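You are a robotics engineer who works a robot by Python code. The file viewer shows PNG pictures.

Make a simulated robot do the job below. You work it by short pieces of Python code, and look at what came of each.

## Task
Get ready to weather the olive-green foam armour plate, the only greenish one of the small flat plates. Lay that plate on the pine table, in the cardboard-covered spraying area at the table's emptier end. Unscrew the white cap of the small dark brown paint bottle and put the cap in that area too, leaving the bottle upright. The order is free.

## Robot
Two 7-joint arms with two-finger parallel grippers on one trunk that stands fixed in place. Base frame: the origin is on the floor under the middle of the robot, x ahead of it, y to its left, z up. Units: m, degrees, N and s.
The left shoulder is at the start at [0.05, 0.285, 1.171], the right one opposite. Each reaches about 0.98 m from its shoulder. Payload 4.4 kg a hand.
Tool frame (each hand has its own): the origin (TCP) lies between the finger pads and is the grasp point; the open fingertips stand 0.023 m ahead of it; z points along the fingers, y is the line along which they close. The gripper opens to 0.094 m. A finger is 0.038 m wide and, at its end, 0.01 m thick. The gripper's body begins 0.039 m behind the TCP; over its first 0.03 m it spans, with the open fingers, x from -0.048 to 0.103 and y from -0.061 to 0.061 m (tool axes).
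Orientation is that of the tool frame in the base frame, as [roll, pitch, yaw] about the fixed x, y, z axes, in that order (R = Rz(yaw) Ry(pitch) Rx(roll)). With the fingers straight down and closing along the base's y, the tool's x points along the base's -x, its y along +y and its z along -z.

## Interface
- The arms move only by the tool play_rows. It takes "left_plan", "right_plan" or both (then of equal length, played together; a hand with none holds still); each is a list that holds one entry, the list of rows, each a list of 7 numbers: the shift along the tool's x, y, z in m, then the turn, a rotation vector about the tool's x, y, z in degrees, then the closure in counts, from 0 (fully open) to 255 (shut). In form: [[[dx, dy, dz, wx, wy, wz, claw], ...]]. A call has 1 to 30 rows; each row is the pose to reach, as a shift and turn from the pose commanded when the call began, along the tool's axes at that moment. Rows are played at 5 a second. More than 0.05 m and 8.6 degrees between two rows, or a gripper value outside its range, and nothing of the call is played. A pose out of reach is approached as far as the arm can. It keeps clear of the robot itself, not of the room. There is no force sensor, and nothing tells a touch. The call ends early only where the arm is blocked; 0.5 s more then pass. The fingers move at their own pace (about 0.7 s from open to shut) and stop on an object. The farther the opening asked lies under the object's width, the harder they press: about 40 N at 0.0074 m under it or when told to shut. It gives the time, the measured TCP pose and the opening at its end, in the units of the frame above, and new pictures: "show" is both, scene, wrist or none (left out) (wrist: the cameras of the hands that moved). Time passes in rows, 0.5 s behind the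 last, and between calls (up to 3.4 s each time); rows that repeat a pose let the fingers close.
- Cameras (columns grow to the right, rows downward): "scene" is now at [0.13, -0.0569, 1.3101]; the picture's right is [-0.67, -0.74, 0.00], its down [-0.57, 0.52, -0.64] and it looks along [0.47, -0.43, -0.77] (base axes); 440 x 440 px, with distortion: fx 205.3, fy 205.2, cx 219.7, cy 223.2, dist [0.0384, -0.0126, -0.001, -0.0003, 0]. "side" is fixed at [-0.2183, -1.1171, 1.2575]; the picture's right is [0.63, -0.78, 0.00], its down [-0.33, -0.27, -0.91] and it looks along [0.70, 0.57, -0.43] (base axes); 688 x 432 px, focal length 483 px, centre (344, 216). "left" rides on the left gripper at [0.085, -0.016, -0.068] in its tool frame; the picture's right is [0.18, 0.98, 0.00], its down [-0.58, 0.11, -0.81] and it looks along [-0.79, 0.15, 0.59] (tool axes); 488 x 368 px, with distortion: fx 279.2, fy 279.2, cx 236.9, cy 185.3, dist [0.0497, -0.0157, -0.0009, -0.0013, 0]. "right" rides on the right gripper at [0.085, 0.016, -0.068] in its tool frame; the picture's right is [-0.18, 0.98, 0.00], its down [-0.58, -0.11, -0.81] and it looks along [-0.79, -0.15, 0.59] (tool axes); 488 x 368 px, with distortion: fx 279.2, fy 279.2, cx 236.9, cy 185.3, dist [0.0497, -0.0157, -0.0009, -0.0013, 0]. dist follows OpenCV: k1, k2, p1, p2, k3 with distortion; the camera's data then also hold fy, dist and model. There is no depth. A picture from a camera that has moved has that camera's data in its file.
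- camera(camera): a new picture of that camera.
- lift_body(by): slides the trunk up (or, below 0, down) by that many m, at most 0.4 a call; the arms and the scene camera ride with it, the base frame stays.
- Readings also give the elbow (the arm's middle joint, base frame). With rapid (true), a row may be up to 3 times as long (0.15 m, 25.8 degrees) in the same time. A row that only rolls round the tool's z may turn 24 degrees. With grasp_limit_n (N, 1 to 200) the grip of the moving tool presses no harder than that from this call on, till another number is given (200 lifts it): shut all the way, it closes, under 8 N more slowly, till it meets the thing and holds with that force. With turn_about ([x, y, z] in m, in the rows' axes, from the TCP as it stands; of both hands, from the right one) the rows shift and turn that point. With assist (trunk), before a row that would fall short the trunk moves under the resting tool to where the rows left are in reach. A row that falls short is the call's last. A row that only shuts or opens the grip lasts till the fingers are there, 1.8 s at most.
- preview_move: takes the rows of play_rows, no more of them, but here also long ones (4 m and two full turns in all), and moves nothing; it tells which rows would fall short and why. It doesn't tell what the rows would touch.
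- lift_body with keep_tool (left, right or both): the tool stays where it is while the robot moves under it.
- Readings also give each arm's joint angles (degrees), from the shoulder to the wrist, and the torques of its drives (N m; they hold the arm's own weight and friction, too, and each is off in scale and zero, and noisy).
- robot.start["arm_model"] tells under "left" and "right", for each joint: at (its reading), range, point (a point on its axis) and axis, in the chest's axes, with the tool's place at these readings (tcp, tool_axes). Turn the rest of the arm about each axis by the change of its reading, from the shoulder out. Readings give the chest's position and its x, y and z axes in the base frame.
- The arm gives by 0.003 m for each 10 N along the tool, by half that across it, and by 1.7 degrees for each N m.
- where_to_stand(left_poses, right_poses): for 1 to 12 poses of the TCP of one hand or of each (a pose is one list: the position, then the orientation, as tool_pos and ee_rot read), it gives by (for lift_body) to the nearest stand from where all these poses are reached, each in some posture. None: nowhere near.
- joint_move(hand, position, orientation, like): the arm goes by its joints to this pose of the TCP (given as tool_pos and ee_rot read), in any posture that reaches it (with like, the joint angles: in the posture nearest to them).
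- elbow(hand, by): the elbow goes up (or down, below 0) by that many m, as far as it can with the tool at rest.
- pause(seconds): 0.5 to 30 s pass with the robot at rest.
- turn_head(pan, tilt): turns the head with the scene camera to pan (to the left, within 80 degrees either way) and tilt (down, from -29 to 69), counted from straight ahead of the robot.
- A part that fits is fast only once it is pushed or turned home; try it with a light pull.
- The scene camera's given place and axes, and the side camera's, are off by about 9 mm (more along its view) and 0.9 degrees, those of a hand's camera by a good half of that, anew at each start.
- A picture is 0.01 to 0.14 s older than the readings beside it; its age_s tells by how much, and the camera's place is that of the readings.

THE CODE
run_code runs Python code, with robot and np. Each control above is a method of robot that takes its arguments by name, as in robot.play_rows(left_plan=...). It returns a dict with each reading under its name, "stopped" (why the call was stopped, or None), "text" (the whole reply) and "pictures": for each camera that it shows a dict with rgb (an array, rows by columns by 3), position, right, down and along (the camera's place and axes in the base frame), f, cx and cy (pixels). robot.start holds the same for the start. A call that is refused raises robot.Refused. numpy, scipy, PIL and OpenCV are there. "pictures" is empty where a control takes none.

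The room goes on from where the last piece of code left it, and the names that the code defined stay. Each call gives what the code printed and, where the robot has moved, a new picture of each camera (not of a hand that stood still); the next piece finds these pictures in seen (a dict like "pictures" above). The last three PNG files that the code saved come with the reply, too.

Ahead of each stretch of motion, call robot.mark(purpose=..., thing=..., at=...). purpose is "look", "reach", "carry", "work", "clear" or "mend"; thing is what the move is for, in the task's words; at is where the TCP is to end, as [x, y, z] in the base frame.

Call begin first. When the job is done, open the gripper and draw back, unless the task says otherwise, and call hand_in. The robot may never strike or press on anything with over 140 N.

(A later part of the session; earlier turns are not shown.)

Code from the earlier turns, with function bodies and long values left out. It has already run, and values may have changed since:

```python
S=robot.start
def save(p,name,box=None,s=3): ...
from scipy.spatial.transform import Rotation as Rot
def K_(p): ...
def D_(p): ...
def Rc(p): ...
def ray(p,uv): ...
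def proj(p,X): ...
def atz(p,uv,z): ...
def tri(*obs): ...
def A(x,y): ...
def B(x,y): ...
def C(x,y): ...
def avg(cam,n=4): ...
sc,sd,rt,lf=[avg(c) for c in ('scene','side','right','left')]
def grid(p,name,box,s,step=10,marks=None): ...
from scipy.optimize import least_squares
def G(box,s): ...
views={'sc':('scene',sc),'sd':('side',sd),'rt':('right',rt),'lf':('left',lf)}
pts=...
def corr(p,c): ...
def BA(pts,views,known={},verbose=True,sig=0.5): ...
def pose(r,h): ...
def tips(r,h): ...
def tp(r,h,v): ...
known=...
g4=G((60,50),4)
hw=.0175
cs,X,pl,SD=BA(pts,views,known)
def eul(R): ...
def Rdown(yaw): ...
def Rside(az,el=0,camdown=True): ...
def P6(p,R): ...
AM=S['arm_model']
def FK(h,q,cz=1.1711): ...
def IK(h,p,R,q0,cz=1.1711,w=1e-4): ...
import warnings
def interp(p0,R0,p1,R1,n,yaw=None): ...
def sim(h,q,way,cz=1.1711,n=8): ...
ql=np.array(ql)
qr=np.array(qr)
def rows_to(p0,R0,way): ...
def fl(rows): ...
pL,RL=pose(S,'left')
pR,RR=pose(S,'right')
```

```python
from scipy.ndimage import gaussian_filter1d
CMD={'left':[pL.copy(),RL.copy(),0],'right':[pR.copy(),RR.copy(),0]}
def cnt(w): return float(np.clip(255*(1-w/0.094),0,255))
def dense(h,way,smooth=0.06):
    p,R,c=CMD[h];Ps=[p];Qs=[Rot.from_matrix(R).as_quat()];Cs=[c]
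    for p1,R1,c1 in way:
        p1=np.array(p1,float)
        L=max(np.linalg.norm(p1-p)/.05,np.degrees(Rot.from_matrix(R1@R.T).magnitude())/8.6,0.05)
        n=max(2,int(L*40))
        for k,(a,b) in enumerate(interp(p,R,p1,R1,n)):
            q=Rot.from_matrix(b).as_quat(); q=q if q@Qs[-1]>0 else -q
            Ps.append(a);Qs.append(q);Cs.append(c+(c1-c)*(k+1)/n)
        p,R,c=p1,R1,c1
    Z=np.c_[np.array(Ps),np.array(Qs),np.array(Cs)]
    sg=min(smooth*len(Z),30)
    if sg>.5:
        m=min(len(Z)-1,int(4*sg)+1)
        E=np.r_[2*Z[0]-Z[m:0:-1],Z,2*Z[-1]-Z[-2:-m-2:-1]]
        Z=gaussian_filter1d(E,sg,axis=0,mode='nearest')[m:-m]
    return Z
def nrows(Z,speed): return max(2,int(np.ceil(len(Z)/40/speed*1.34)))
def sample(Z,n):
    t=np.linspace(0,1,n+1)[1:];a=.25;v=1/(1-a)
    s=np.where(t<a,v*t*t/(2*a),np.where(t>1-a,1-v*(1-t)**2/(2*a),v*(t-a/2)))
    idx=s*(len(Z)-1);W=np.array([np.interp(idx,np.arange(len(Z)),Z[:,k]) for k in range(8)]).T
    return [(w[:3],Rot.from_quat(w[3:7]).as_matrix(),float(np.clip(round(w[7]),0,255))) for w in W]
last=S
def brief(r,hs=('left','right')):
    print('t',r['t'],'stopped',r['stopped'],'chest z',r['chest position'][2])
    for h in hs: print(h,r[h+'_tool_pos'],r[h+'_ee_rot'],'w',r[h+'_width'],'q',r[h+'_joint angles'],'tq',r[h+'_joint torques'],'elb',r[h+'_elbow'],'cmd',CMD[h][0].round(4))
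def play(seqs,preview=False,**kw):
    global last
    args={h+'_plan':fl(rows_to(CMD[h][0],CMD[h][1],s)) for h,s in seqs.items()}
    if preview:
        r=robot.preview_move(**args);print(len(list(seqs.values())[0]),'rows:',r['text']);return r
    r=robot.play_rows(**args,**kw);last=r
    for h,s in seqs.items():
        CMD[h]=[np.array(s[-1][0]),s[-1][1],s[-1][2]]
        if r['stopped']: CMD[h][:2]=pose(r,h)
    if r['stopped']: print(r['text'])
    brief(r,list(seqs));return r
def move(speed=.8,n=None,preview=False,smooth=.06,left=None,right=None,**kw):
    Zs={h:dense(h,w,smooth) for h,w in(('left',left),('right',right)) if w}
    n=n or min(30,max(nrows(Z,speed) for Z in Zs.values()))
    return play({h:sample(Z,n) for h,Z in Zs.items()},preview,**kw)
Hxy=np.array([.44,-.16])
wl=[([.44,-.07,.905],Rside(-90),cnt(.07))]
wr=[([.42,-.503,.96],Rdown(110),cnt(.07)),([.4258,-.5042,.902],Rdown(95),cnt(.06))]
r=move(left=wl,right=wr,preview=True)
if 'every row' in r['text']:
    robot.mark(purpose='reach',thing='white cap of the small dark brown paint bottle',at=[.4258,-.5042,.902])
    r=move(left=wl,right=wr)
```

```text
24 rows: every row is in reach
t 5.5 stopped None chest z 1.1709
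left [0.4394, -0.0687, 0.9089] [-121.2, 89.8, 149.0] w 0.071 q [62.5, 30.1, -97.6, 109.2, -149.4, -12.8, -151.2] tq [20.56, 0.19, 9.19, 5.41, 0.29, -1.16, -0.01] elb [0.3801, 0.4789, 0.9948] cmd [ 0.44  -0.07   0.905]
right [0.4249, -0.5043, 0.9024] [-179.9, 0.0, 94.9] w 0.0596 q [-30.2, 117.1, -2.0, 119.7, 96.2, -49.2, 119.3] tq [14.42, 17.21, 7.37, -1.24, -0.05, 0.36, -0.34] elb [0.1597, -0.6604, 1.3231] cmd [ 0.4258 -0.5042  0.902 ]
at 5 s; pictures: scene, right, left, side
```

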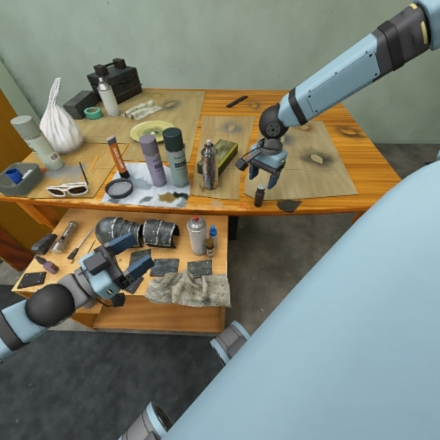

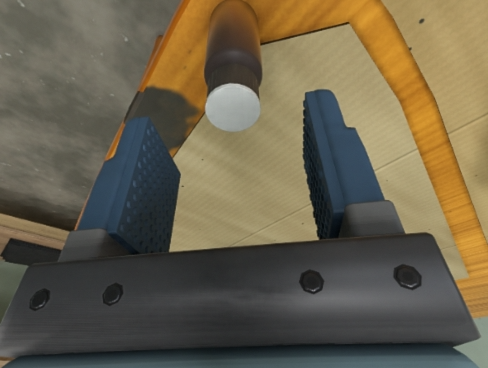

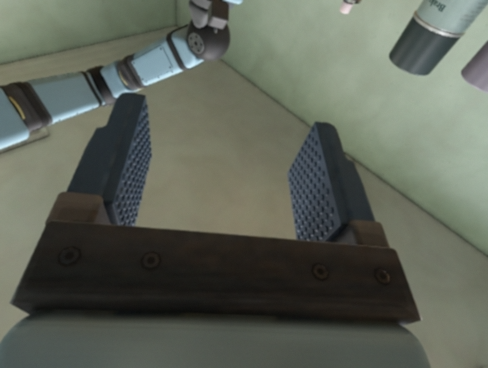

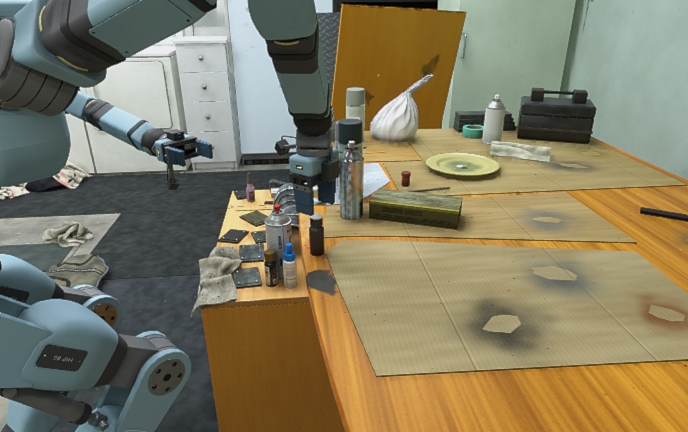

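```python
r1=robot.camera(camera='right');print(r1['text'])
rt1=avg('right');sd1=avg('side');sc1=avg('scene')
rt1c=corr(rt1,cs['right'])
grid(rt1c,'a.png',(170,0,310,150),8,marks=proj(rt1c,[X['cap']]))
grid(sd1,'b.png',(280,160,360,270),10)
grid(rt1c,'c.png',(100,0,488,260),3.5,20,marks=proj(rt1c,tips(last,'right')))
```

```text
taken
at 5 s; pictures: a.png, b.png, c.png
```

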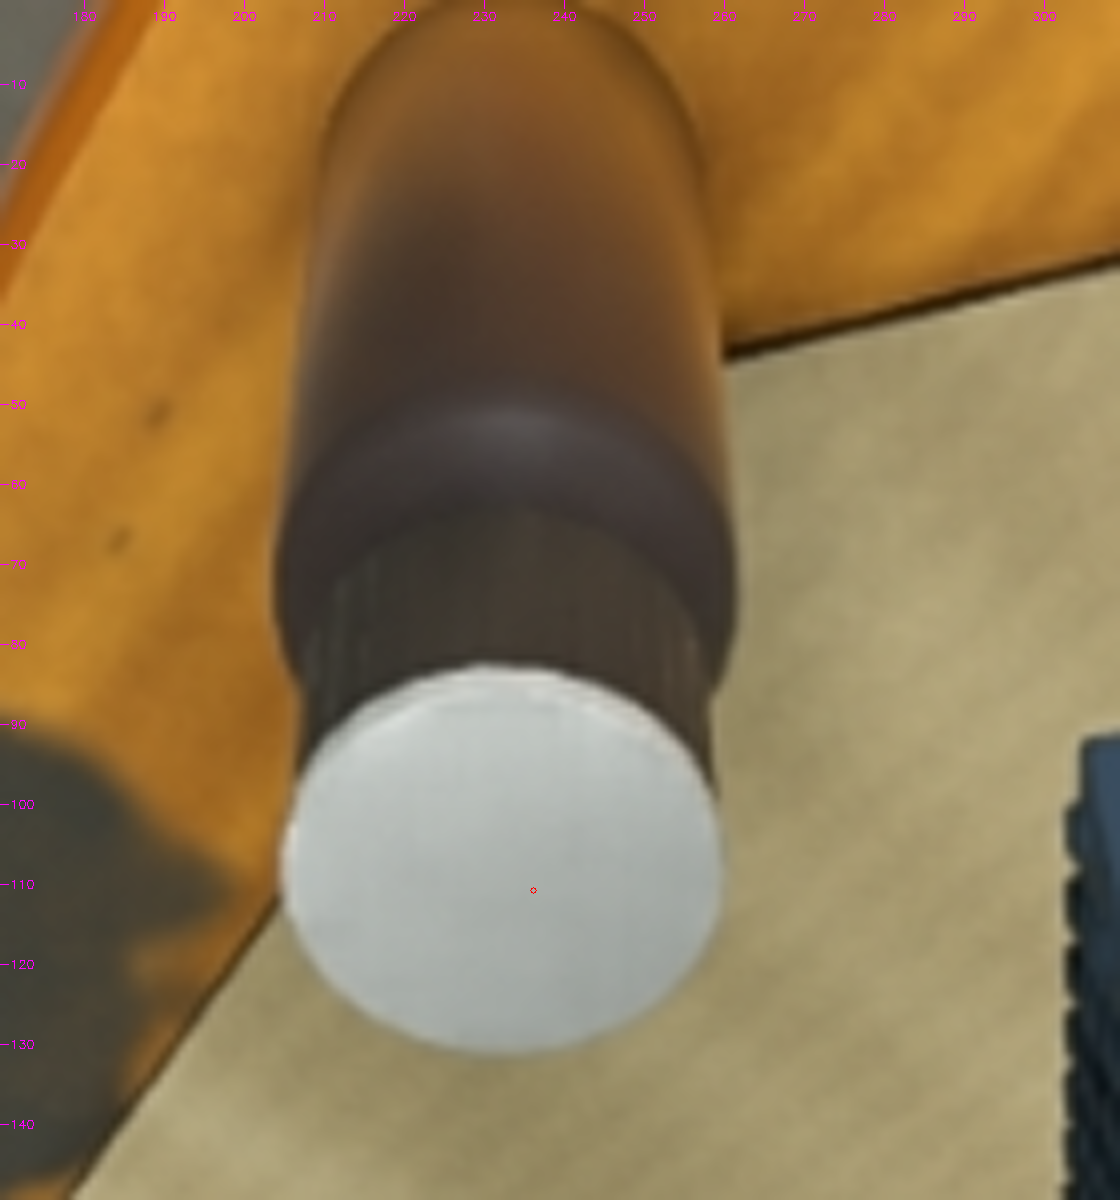

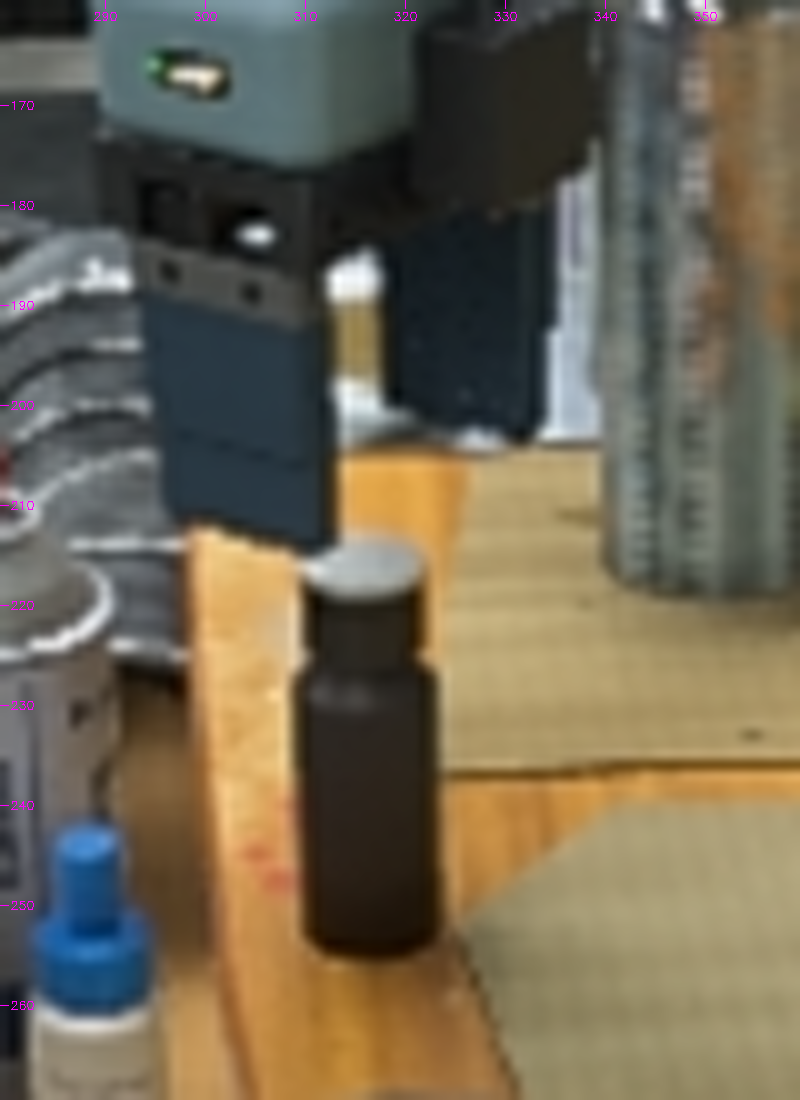

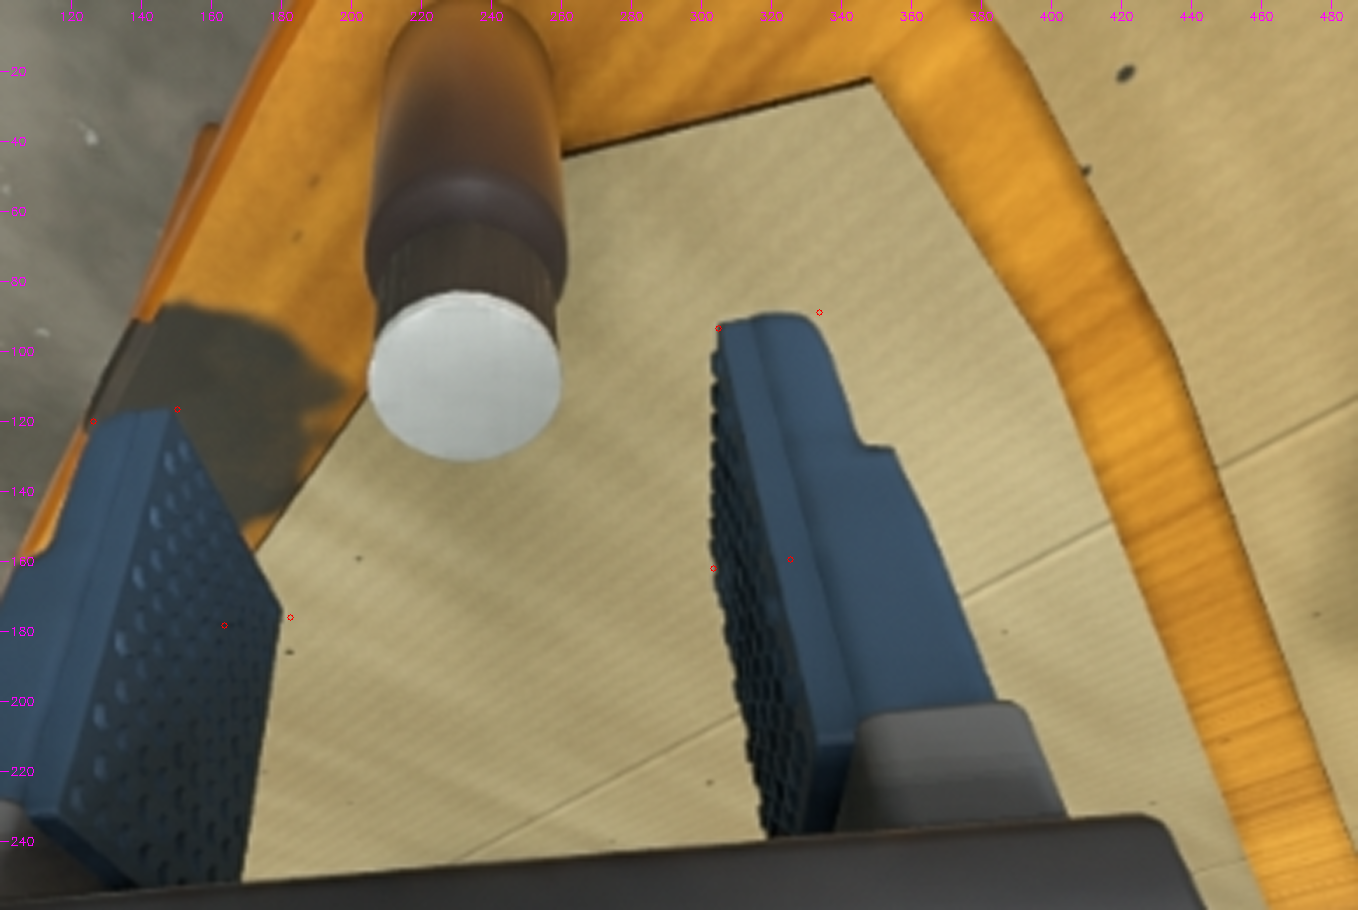

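```python
ga=G((170,0),8);gc=G((100,0),3.5)
views['rt1']=('right',rt1)
pts['cap'][1]['rt1']=ga(502,869)
pts['cb2'][1]['rt1']=gc(872,78)
pts['dot2'][1]['rt1']=gc(1126,73)
known.update({'r11':(tp(last,'right',[hw,-.0298,.023]),{'rt1':gc(171,408)}),'r12':(tp(last,'right',[-hw,-.0298,.023]),{'rt1':gc(283,609)}),
 'r13':(tp(last,'right',[hw,.0298,.023]),{'rt1':gc(719,323)})})
cs,X,pl,SD=BA(pts,views,known)
for n in ['cap','g1','g2']: print(n,X[n].round(4),SD[n].round(4))
rt1c=corr(rt1,cs['right']);sdc=corr(sd,cs['side']);rtc=corr(rt,cs['right'])
def circ(c,r,z,n=24): 
    a=np.linspace(0,2*np.pi,n,endpoint=False); return np.c_[c[0]+r*np.cos(a),c[1]+r*np.sin(a),np.full(n,z)]
c=X['cap'];zT=pl[0]
M=np.r_[circ(c,.0130,c[2]),circ(c,.0130,c[2]-.017),circ(c,.0152,c[2]-.023),circ(c,.0152,zT)]
grid(rt1c,'a.png',(170,0,310,150),8,marks=proj(rt1c,M))
grid(sdc,'b.png',(295,200,340,265),16,marks=proj(sdc,M))
grid(rtc,'c.png',(215,15,275,105),12,marks=proj(rtc,M))
```

```text
planes [0.7762 0.5985 0.6059] [0.0015 0.0032 0.0022]
scene [-4.   2.7  0.3] [ 0.48  0.04 -0.17]
side [-11.8  -3.4  -4.8] [-0.75  0.03 -0.2 ]
right [ 0.9 -0.7  4.6] [-0.6  -0.24 -0.09]
left [ 2.7 -1.  -7.1] [-0.36 -0.27 -0.26]
big [('rt2', 'rt', array([-1.7, -1.1])), ('rt3', 'rt', array([-0.1, -1.5])), ('rt4', 'rt', array([-0.1, -1. ])), ('lf2', 'lf', array([-1. , -2.4])), ('r11', 'rt1', array([2.2, 2.2])), ('r13', 'rt1', array([-0.8,  3.1]))]
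cap [ 0.4245 -0.5032  0.859 ] [0.0003 0.0006 0.0009]
g1 [0.736  0.0573 0.6058] [0.0024 0.0019 0.0024]
g2 [ 0.7251 -0.0089  0.6059] [0.0024 0.0017 0.0024]
at 5 s; pictures: a.png, b.png, c.png
```

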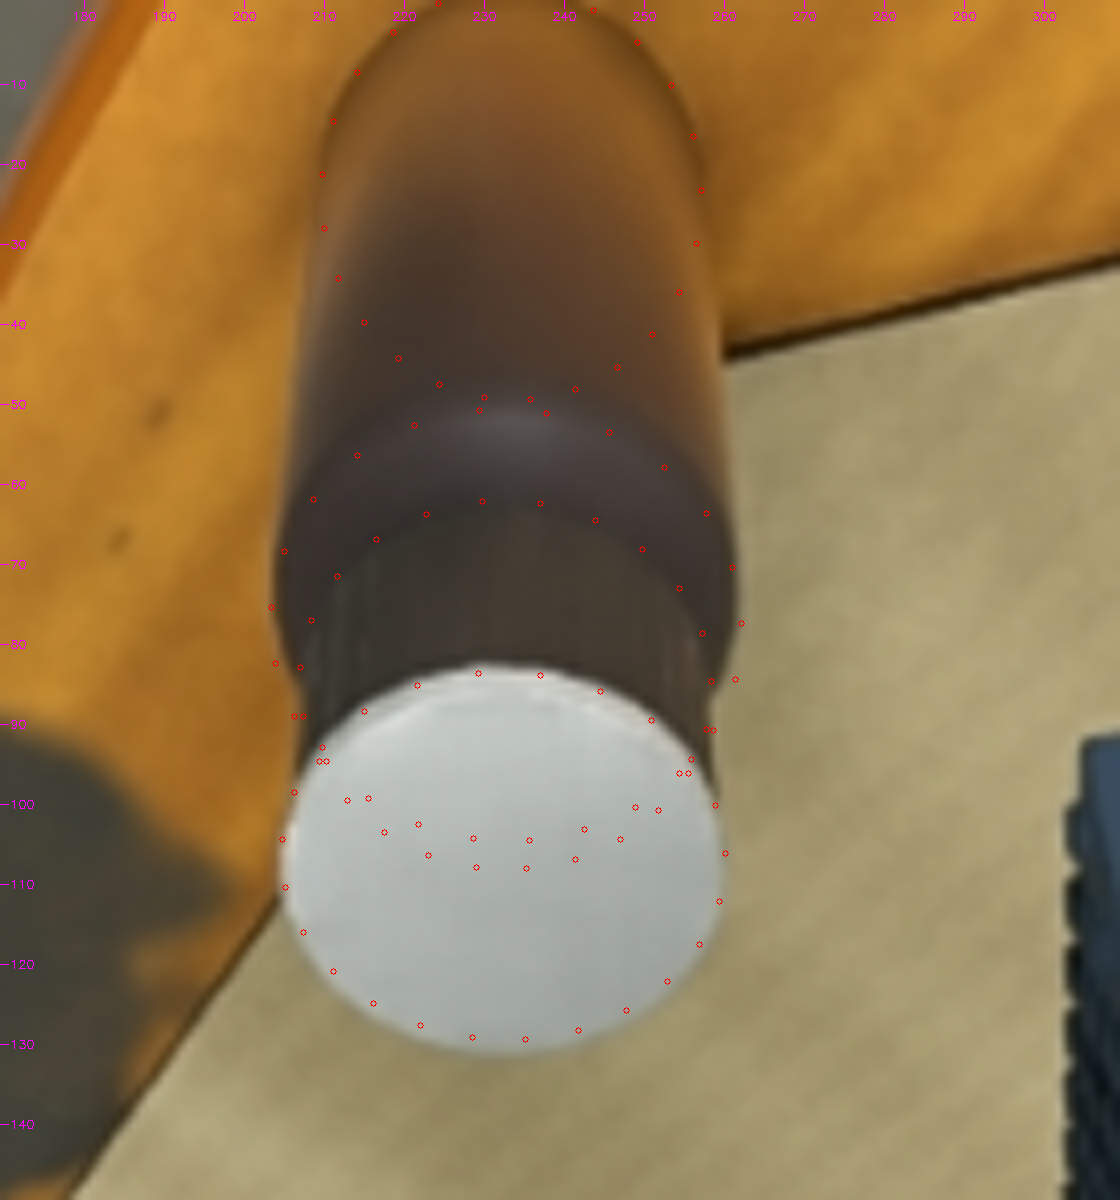

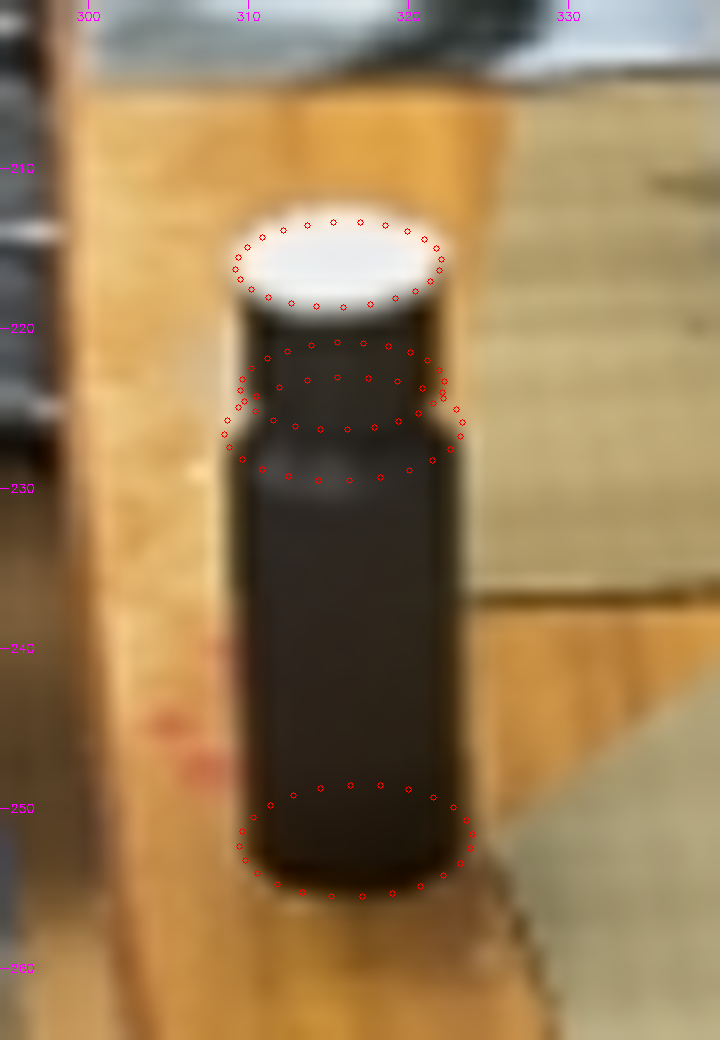

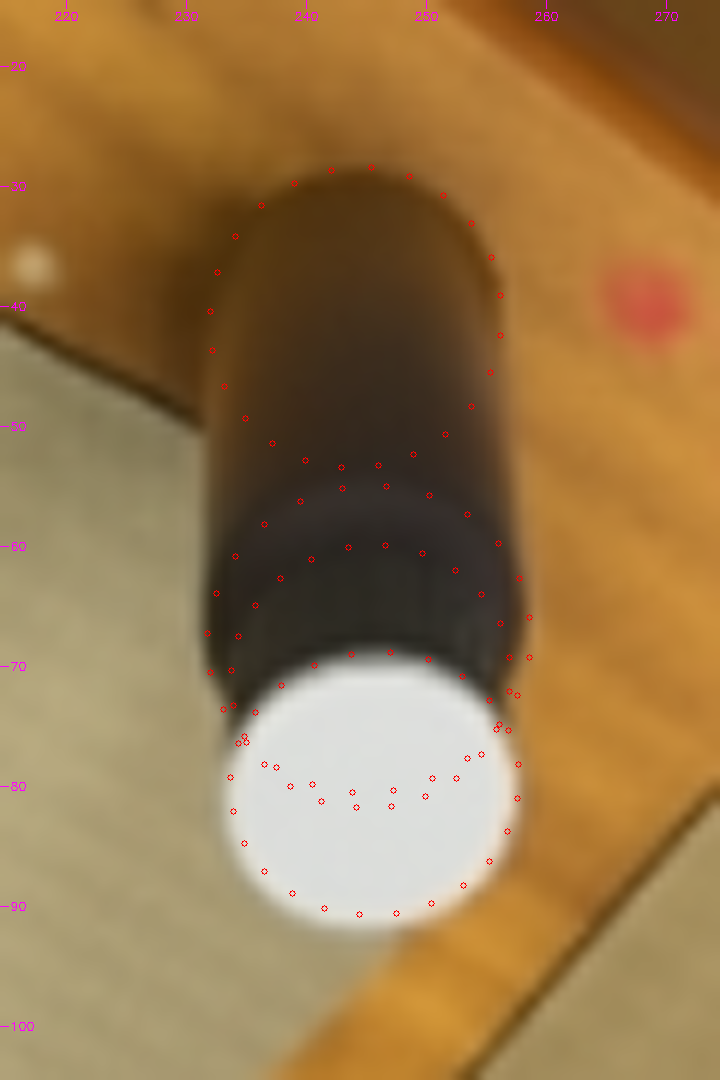

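```python
robot.mark(purpose='reach',thing='white cap of the small dark brown paint bottle',at=[.4245,-.5032,.8675])
pg=np.array([.4254,-.5031,.8672])
seq=sample(dense('right',[(pg,Rdown(95),cnt(.040))]),4)
seq+=[(pg,Rdown(95),cnt(.036)),(pg,Rdown(95),255)]
r=play({'right':seq},grasp_limit_n=38)
rt2=avg('right');rt2c=corr(rt2,cs['right'])
grid(rt2c,'a.png',(130,0,330,240),5,marks=proj(rt2c,M))
grid(avg('side'),'b.png',(280,170,360,270),10)
```

```text
t 7.2 stopped None chest z 1.1705
right [0.4253, -0.504, 0.8682] [-179.8, 0.0, 95.0] w 0.0247 q [-37.9, 117.6, 0.7, 118.1, 93.2, -45.3, 121.4] tq [15.61, 15.39, 6.01, 0.41, -0.11, 0.34, -0.25] elb [0.187, -0.6588, 1.3121] cmd [ 0.4254 -0.5031  0.8672]
at 7 s; pictures: scene, right, left, side, a.png, b.png
```

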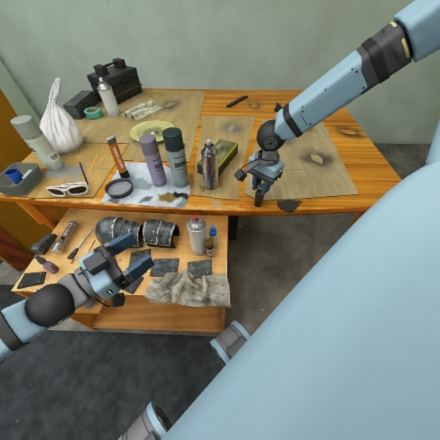

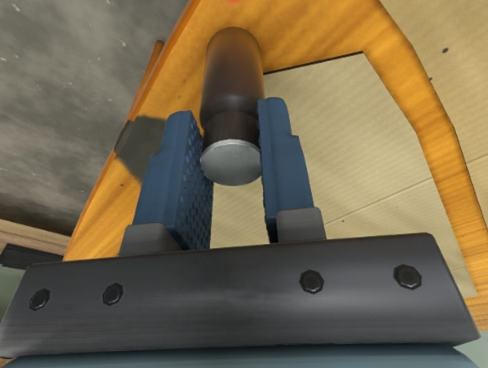

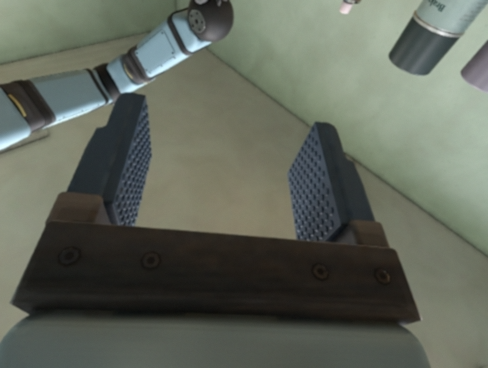

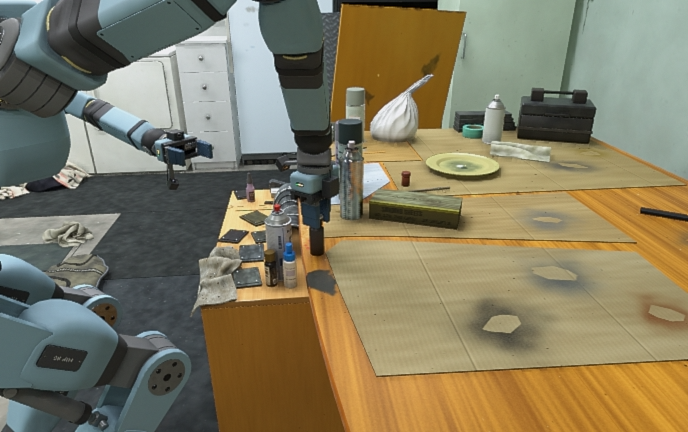

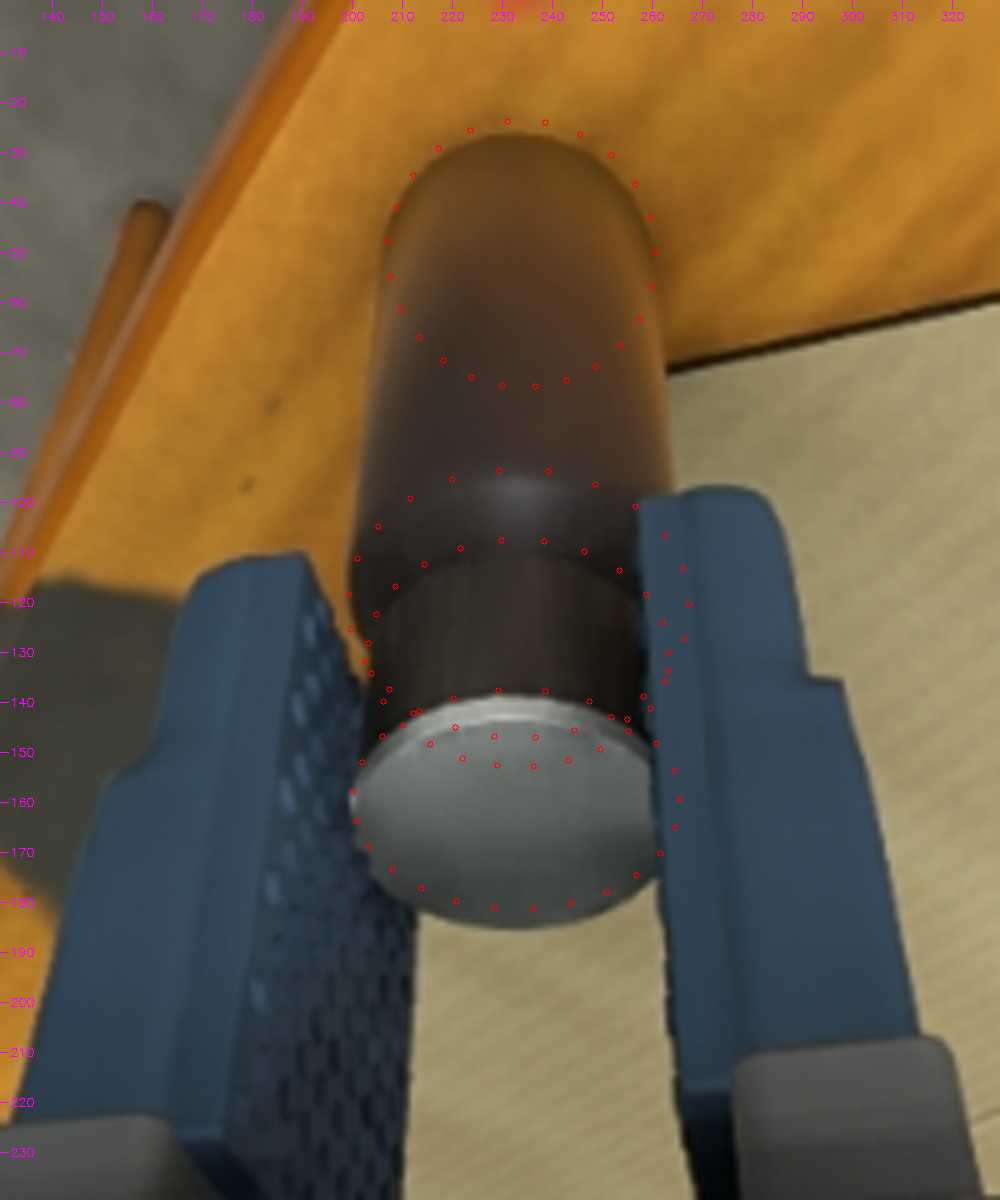

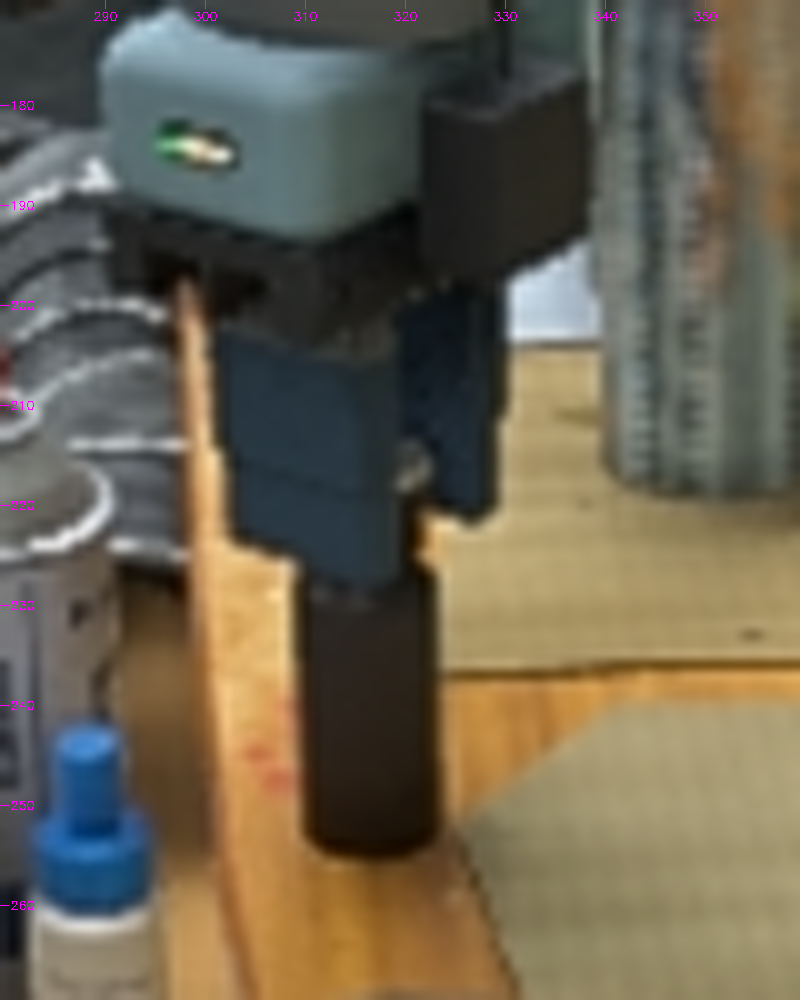

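```python
pick=dict(p=np.array(last['right_tool_pos']))
sim('right',last['right_joint angles'],[([.425,-.5,.95],Rdown(95)),([.44,-.15,.985],Rdown(95))])
H=np.array([.44,-.15,.985])
wr=[(pg+[0,0,.08],Rdown(95),255),([.43,-.36,.985],Rdown(95),255),(H,Rdown(95),255)]
Zr=dense('right',wr);n=nrows(Zr,.7)
sr=sample(Zr,n)
sl=[tuple(CMD['left'])]*(n-7)+sample(dense('left',[([.44,-.147,.905],Rside(-90),cnt(.06))]),7)
play({'left':sl,'right':sr},preview=True)
print(np.round([s[0] for s in sr],3))
```

```text
[ 0.425 -0.5    0.95 ] [180.   0.  95.] q [-22. 118.  -5. 121. 101. -53. 117.] elbow [ 0.14 -0.66  1.35] err 0.0
[ 0.44  -0.15   0.985] [180.   0.  95.] q [-62. 147.  55. 125. 100. -62. 168.] elbow [ 0.37 -0.5   1.33] err 0.0
17 rows: every row is in reach
[[ 0.425 -0.503  0.871]
 [ 0.425 -0.503  0.884]
 [ 0.425 -0.503  0.904]
 [ 0.426 -0.498  0.929]
 [ 0.426 -0.481  0.95 ]
 [ 0.427 -0.451  0.961]
 [ 0.428 -0.418  0.97 ]
 [ 0.429 -0.384  0.978]
 [ 0.431 -0.351  0.983]
 [ 0.432 -0.317  0.985]
 [ 0.434 -0.283  0.985]
 [ 0.435 -0.248  0.985]
 [ 0.437 -0.214  0.985]
 [ 0.438 -0.186  0.985]
 [ 0.439 -0.166  0.985]
 [ 0.44  -0.154  0.985]
 [ 0.44  -0.15   0.985]]
at 7 s; pictures: scene, side
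```

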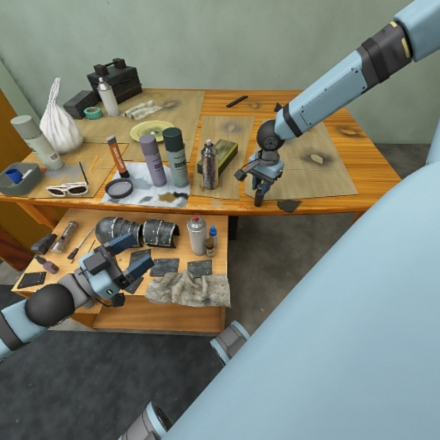

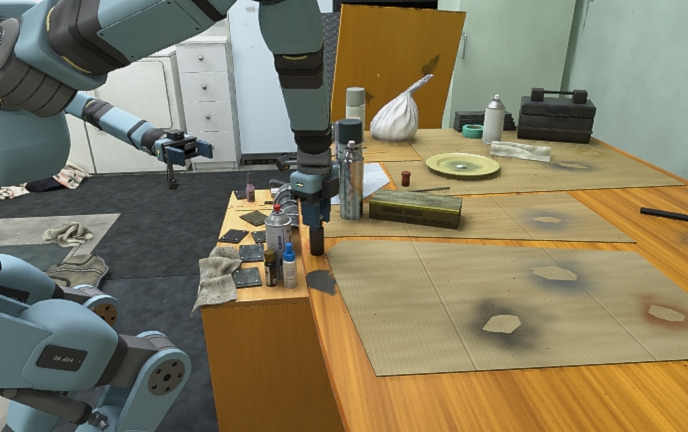

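```python
robot.mark(purpose='carry',thing='small dark brown paint bottle',at=[float(v) for v in H])
r=play({'left':sl,'right':sr})
rt3=avg('right');lf3=avg('left');sd3=avg('side')
rt3c=corr(rt3,cs['right']);lf3c=corr(lf3,cs['left'])
def bottle(pt,R=np.eye(3)):
    c=pt;return np.r_[circ(c,.0130,c[2]),circ(c,.0130,c[2]-.017),circ(c,.0152,c[2]-.023),circ(c,.0152,c[2]-.083)]
top=tp(r,'right',[0,0,.0085]);print(top)
grid(rt3c,'a.png',(100,0,380,240),4.5,marks=proj(rt3c,np.r_[bottle(top),tips(r,'left')]))
grid(lf3c,'b.png',(100,30,380,270),4.5,marks=proj(lf3c,bottle(top)))
grid(sd3,'c.png',(170,70,290,200),8)
```

```text
t 11.3 stopped None chest z 1.1716
left [0.4396, -0.147, 0.9051] [-108.3, 89.8, 161.4] w 0.06 q [60.0, 19.8, -94.8, 102.6, -149.0, -8.6, -152.2] tq [21.67, -1.93, 10.07, 5.39, 0.22, -1.11, 0.0] elb [0.3963, 0.4086, 0.9692] cmd [ 0.44  -0.147  0.905]
right [0.4395, -0.1497, 0.9845] [-179.7, 0.0, 95.1] w 0.0247 q [-62.7, 146.8, 55.8, 125.1, 99.7, -62.7, 167.6] tq [22.29, 2.28, 8.96, -1.36, -0.08, 0.33, -0.23] elb [0.378, -0.5021, 1.3273] cmd [ 0.44  -0.15   0.985]
[ 0.43945567 -0.14970396  0.97600012]
at 11 s; pictures: scene, right, left, side, a.png, b.png, c.png
```

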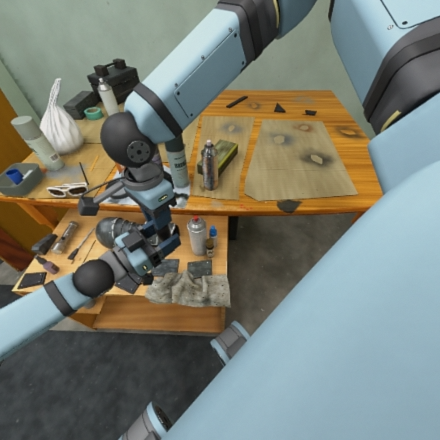

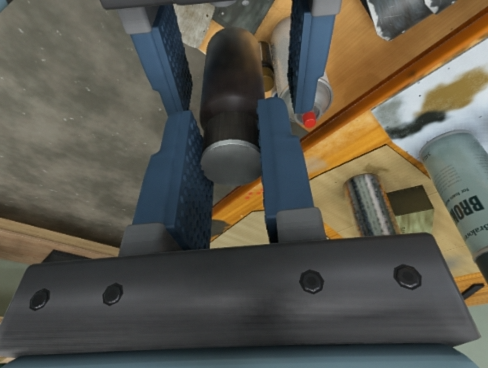

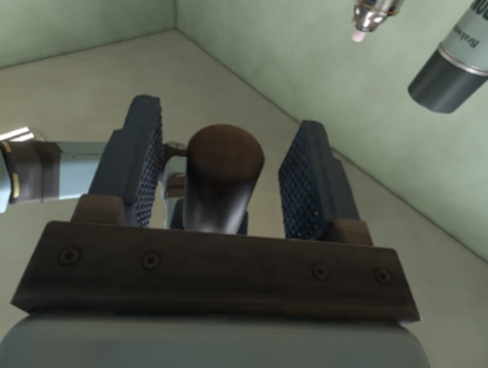

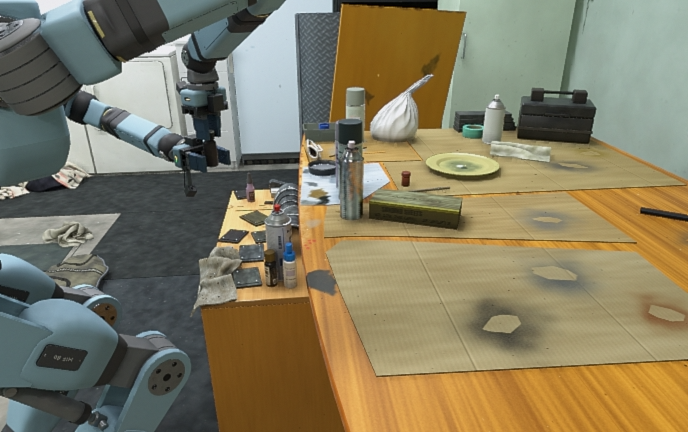

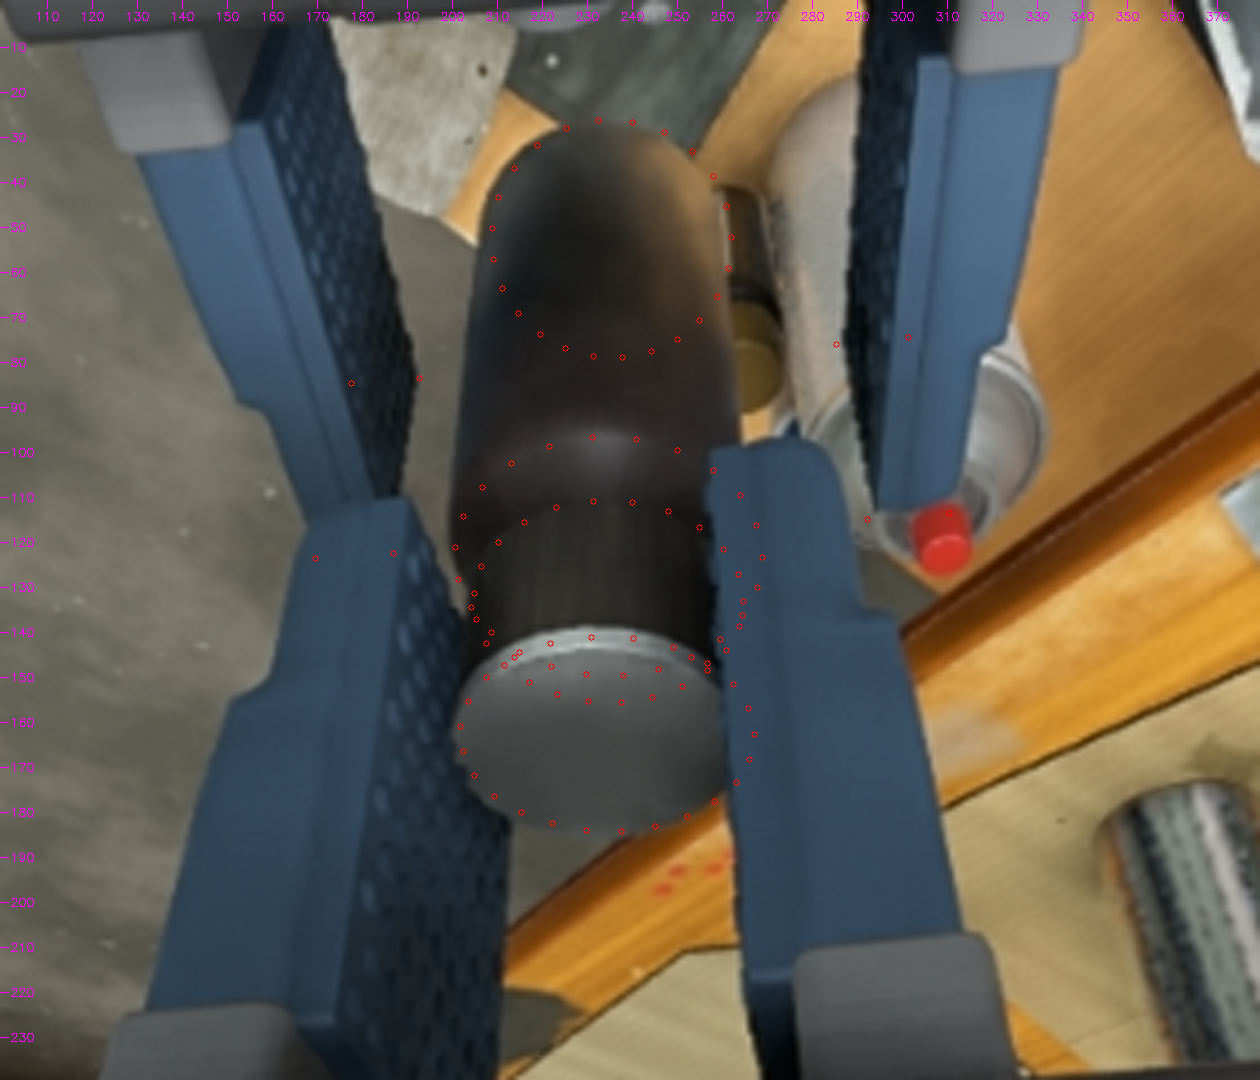

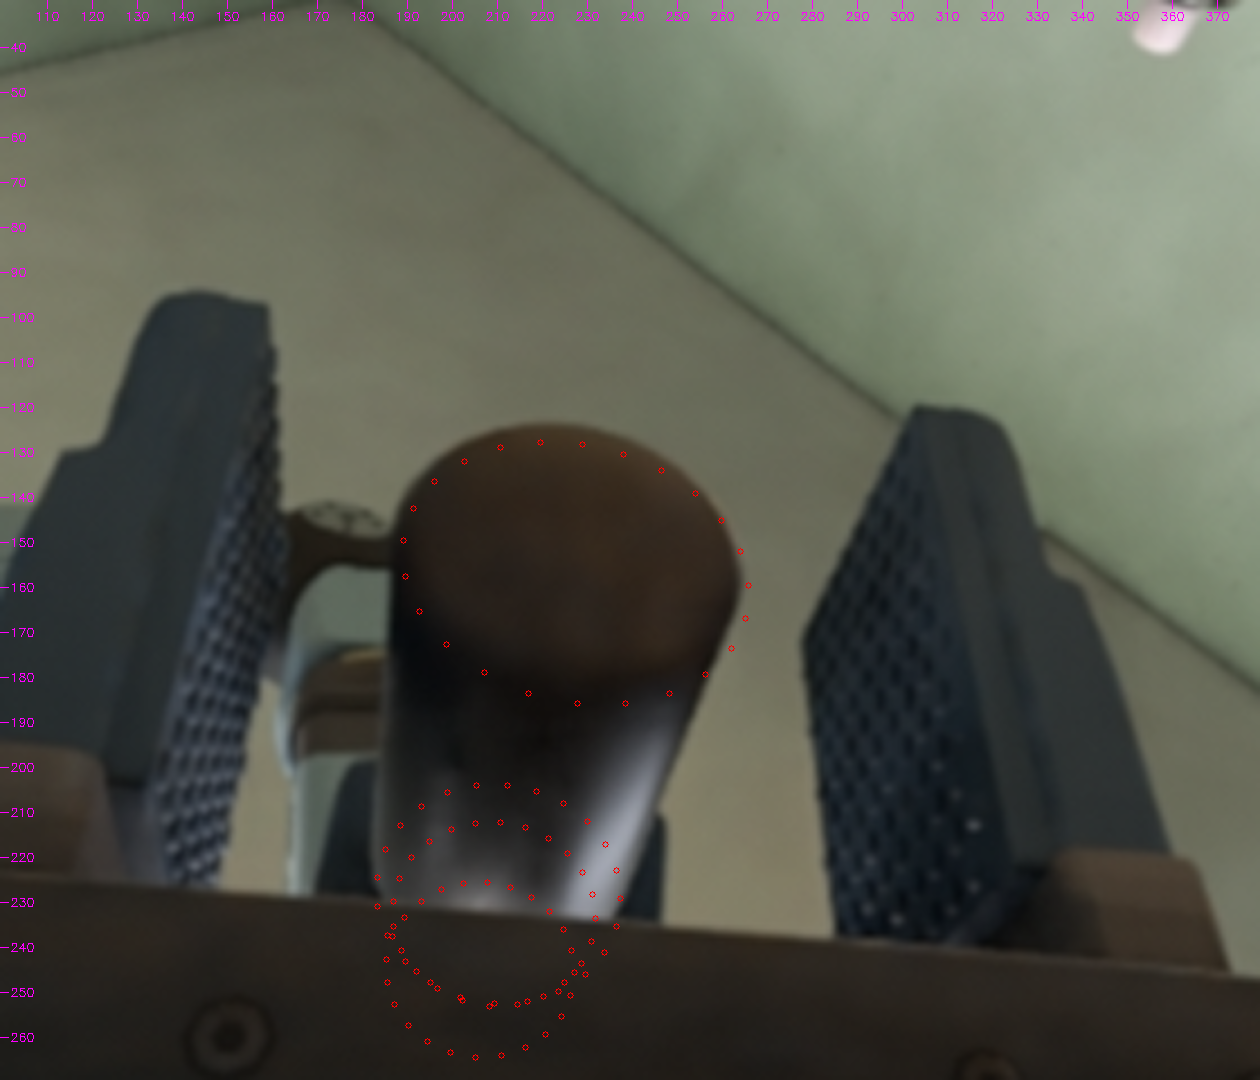

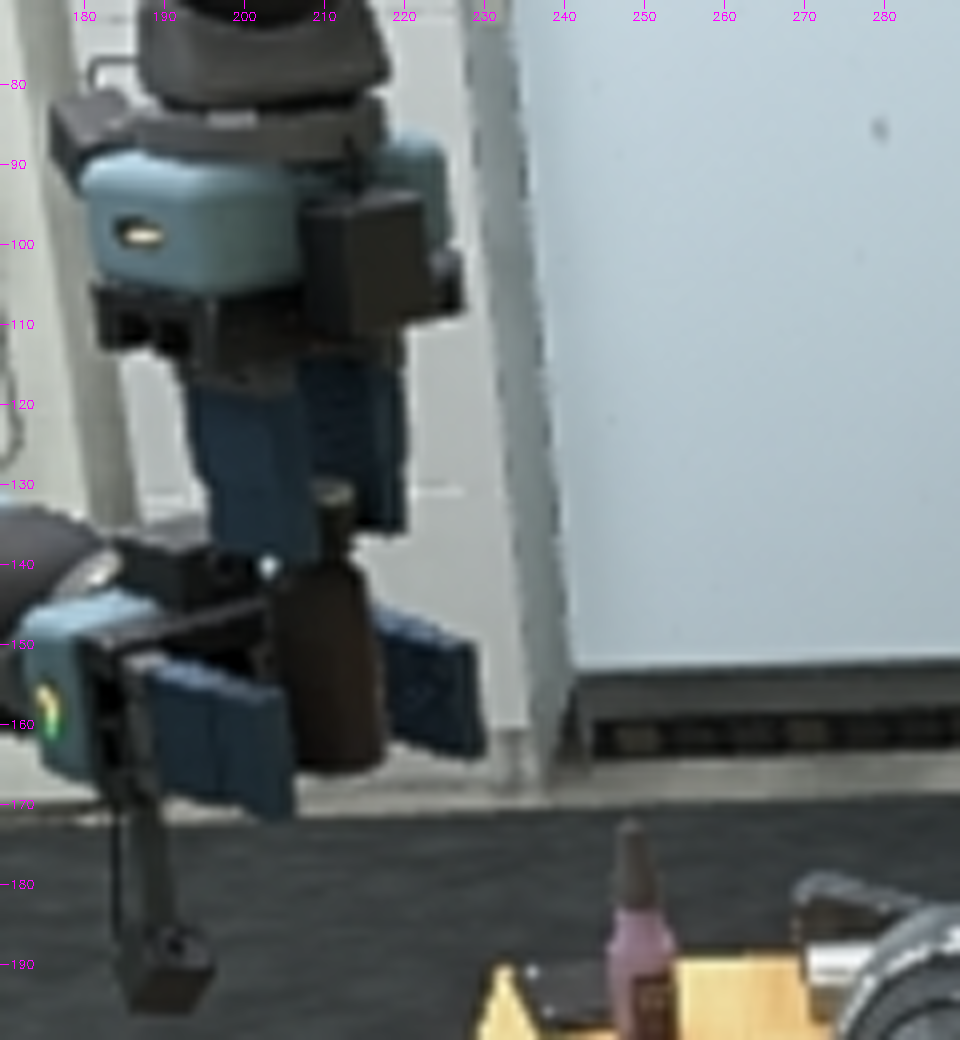

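```python
robot.mark(purpose='reach',thing='small dark brown paint bottle',at=[.439,-.147,.905])
pl_=np.array([.4393,-.147,.905])
r=play({'left':[(pl_,Rside(-90),cnt(.045)),(pl_,Rside(-90),255)]},grasp_limit_n=40)
brief(r,['right'])
rt4=avg('right',2)
grid(rt4,'a.png',(100,0,380,240),4.5)
def twist(total,n,drop):
    t=np.linspace(0,1,n+1)[1:];a=.2;v=1/(1-a)
    s=np.where(t<a,v*t*t/(2*a),np.where(t>1-a,1-v*(1-t)**2/(2*a),v*(t-a/2)))
    return [[0,0,0,0,0,-total*k,255] for k in s],[[drop*k,0,0,0,0,0,255] for k in s]
rr,ll=twist(330,22,.003)
print(robot.preview_move(right_plan=fl(rr),left_plan=fl(ll))['text'])
```

```text
t 12.7 stopped None chest z 1.1716
left [0.4397, -0.1459, 0.9067] [-105.3, 89.6, 164.5] w 0.0306 q [59.9, 19.9, -94.7, 102.8, -148.9, -8.4, -152.3] tq [21.11, -1.94, 10.26, 5.26, 0.08, -1.1, -0.01] elb [0.3987, 0.4099, 0.9676] cmd [ 0.4393 -0.147   0.905 ]
t 12.7 stopped None chest z 1.1716
right [0.4397, -0.1498, 0.9845] [-179.8, 0.0, 95.1] w 0.0247 q [-62.7, 146.8, 55.8, 125.2, 99.6, -62.7, 167.6] tq [21.61, 1.81, 8.78, -1.46, 0.12, 0.32, -0.11] elb [0.378, -0.5021, 1.3273] cmd [ 0.44  -0.15   0.985]
every row is in reach
at 13 s; pictures: scene, left, side, a.png
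```

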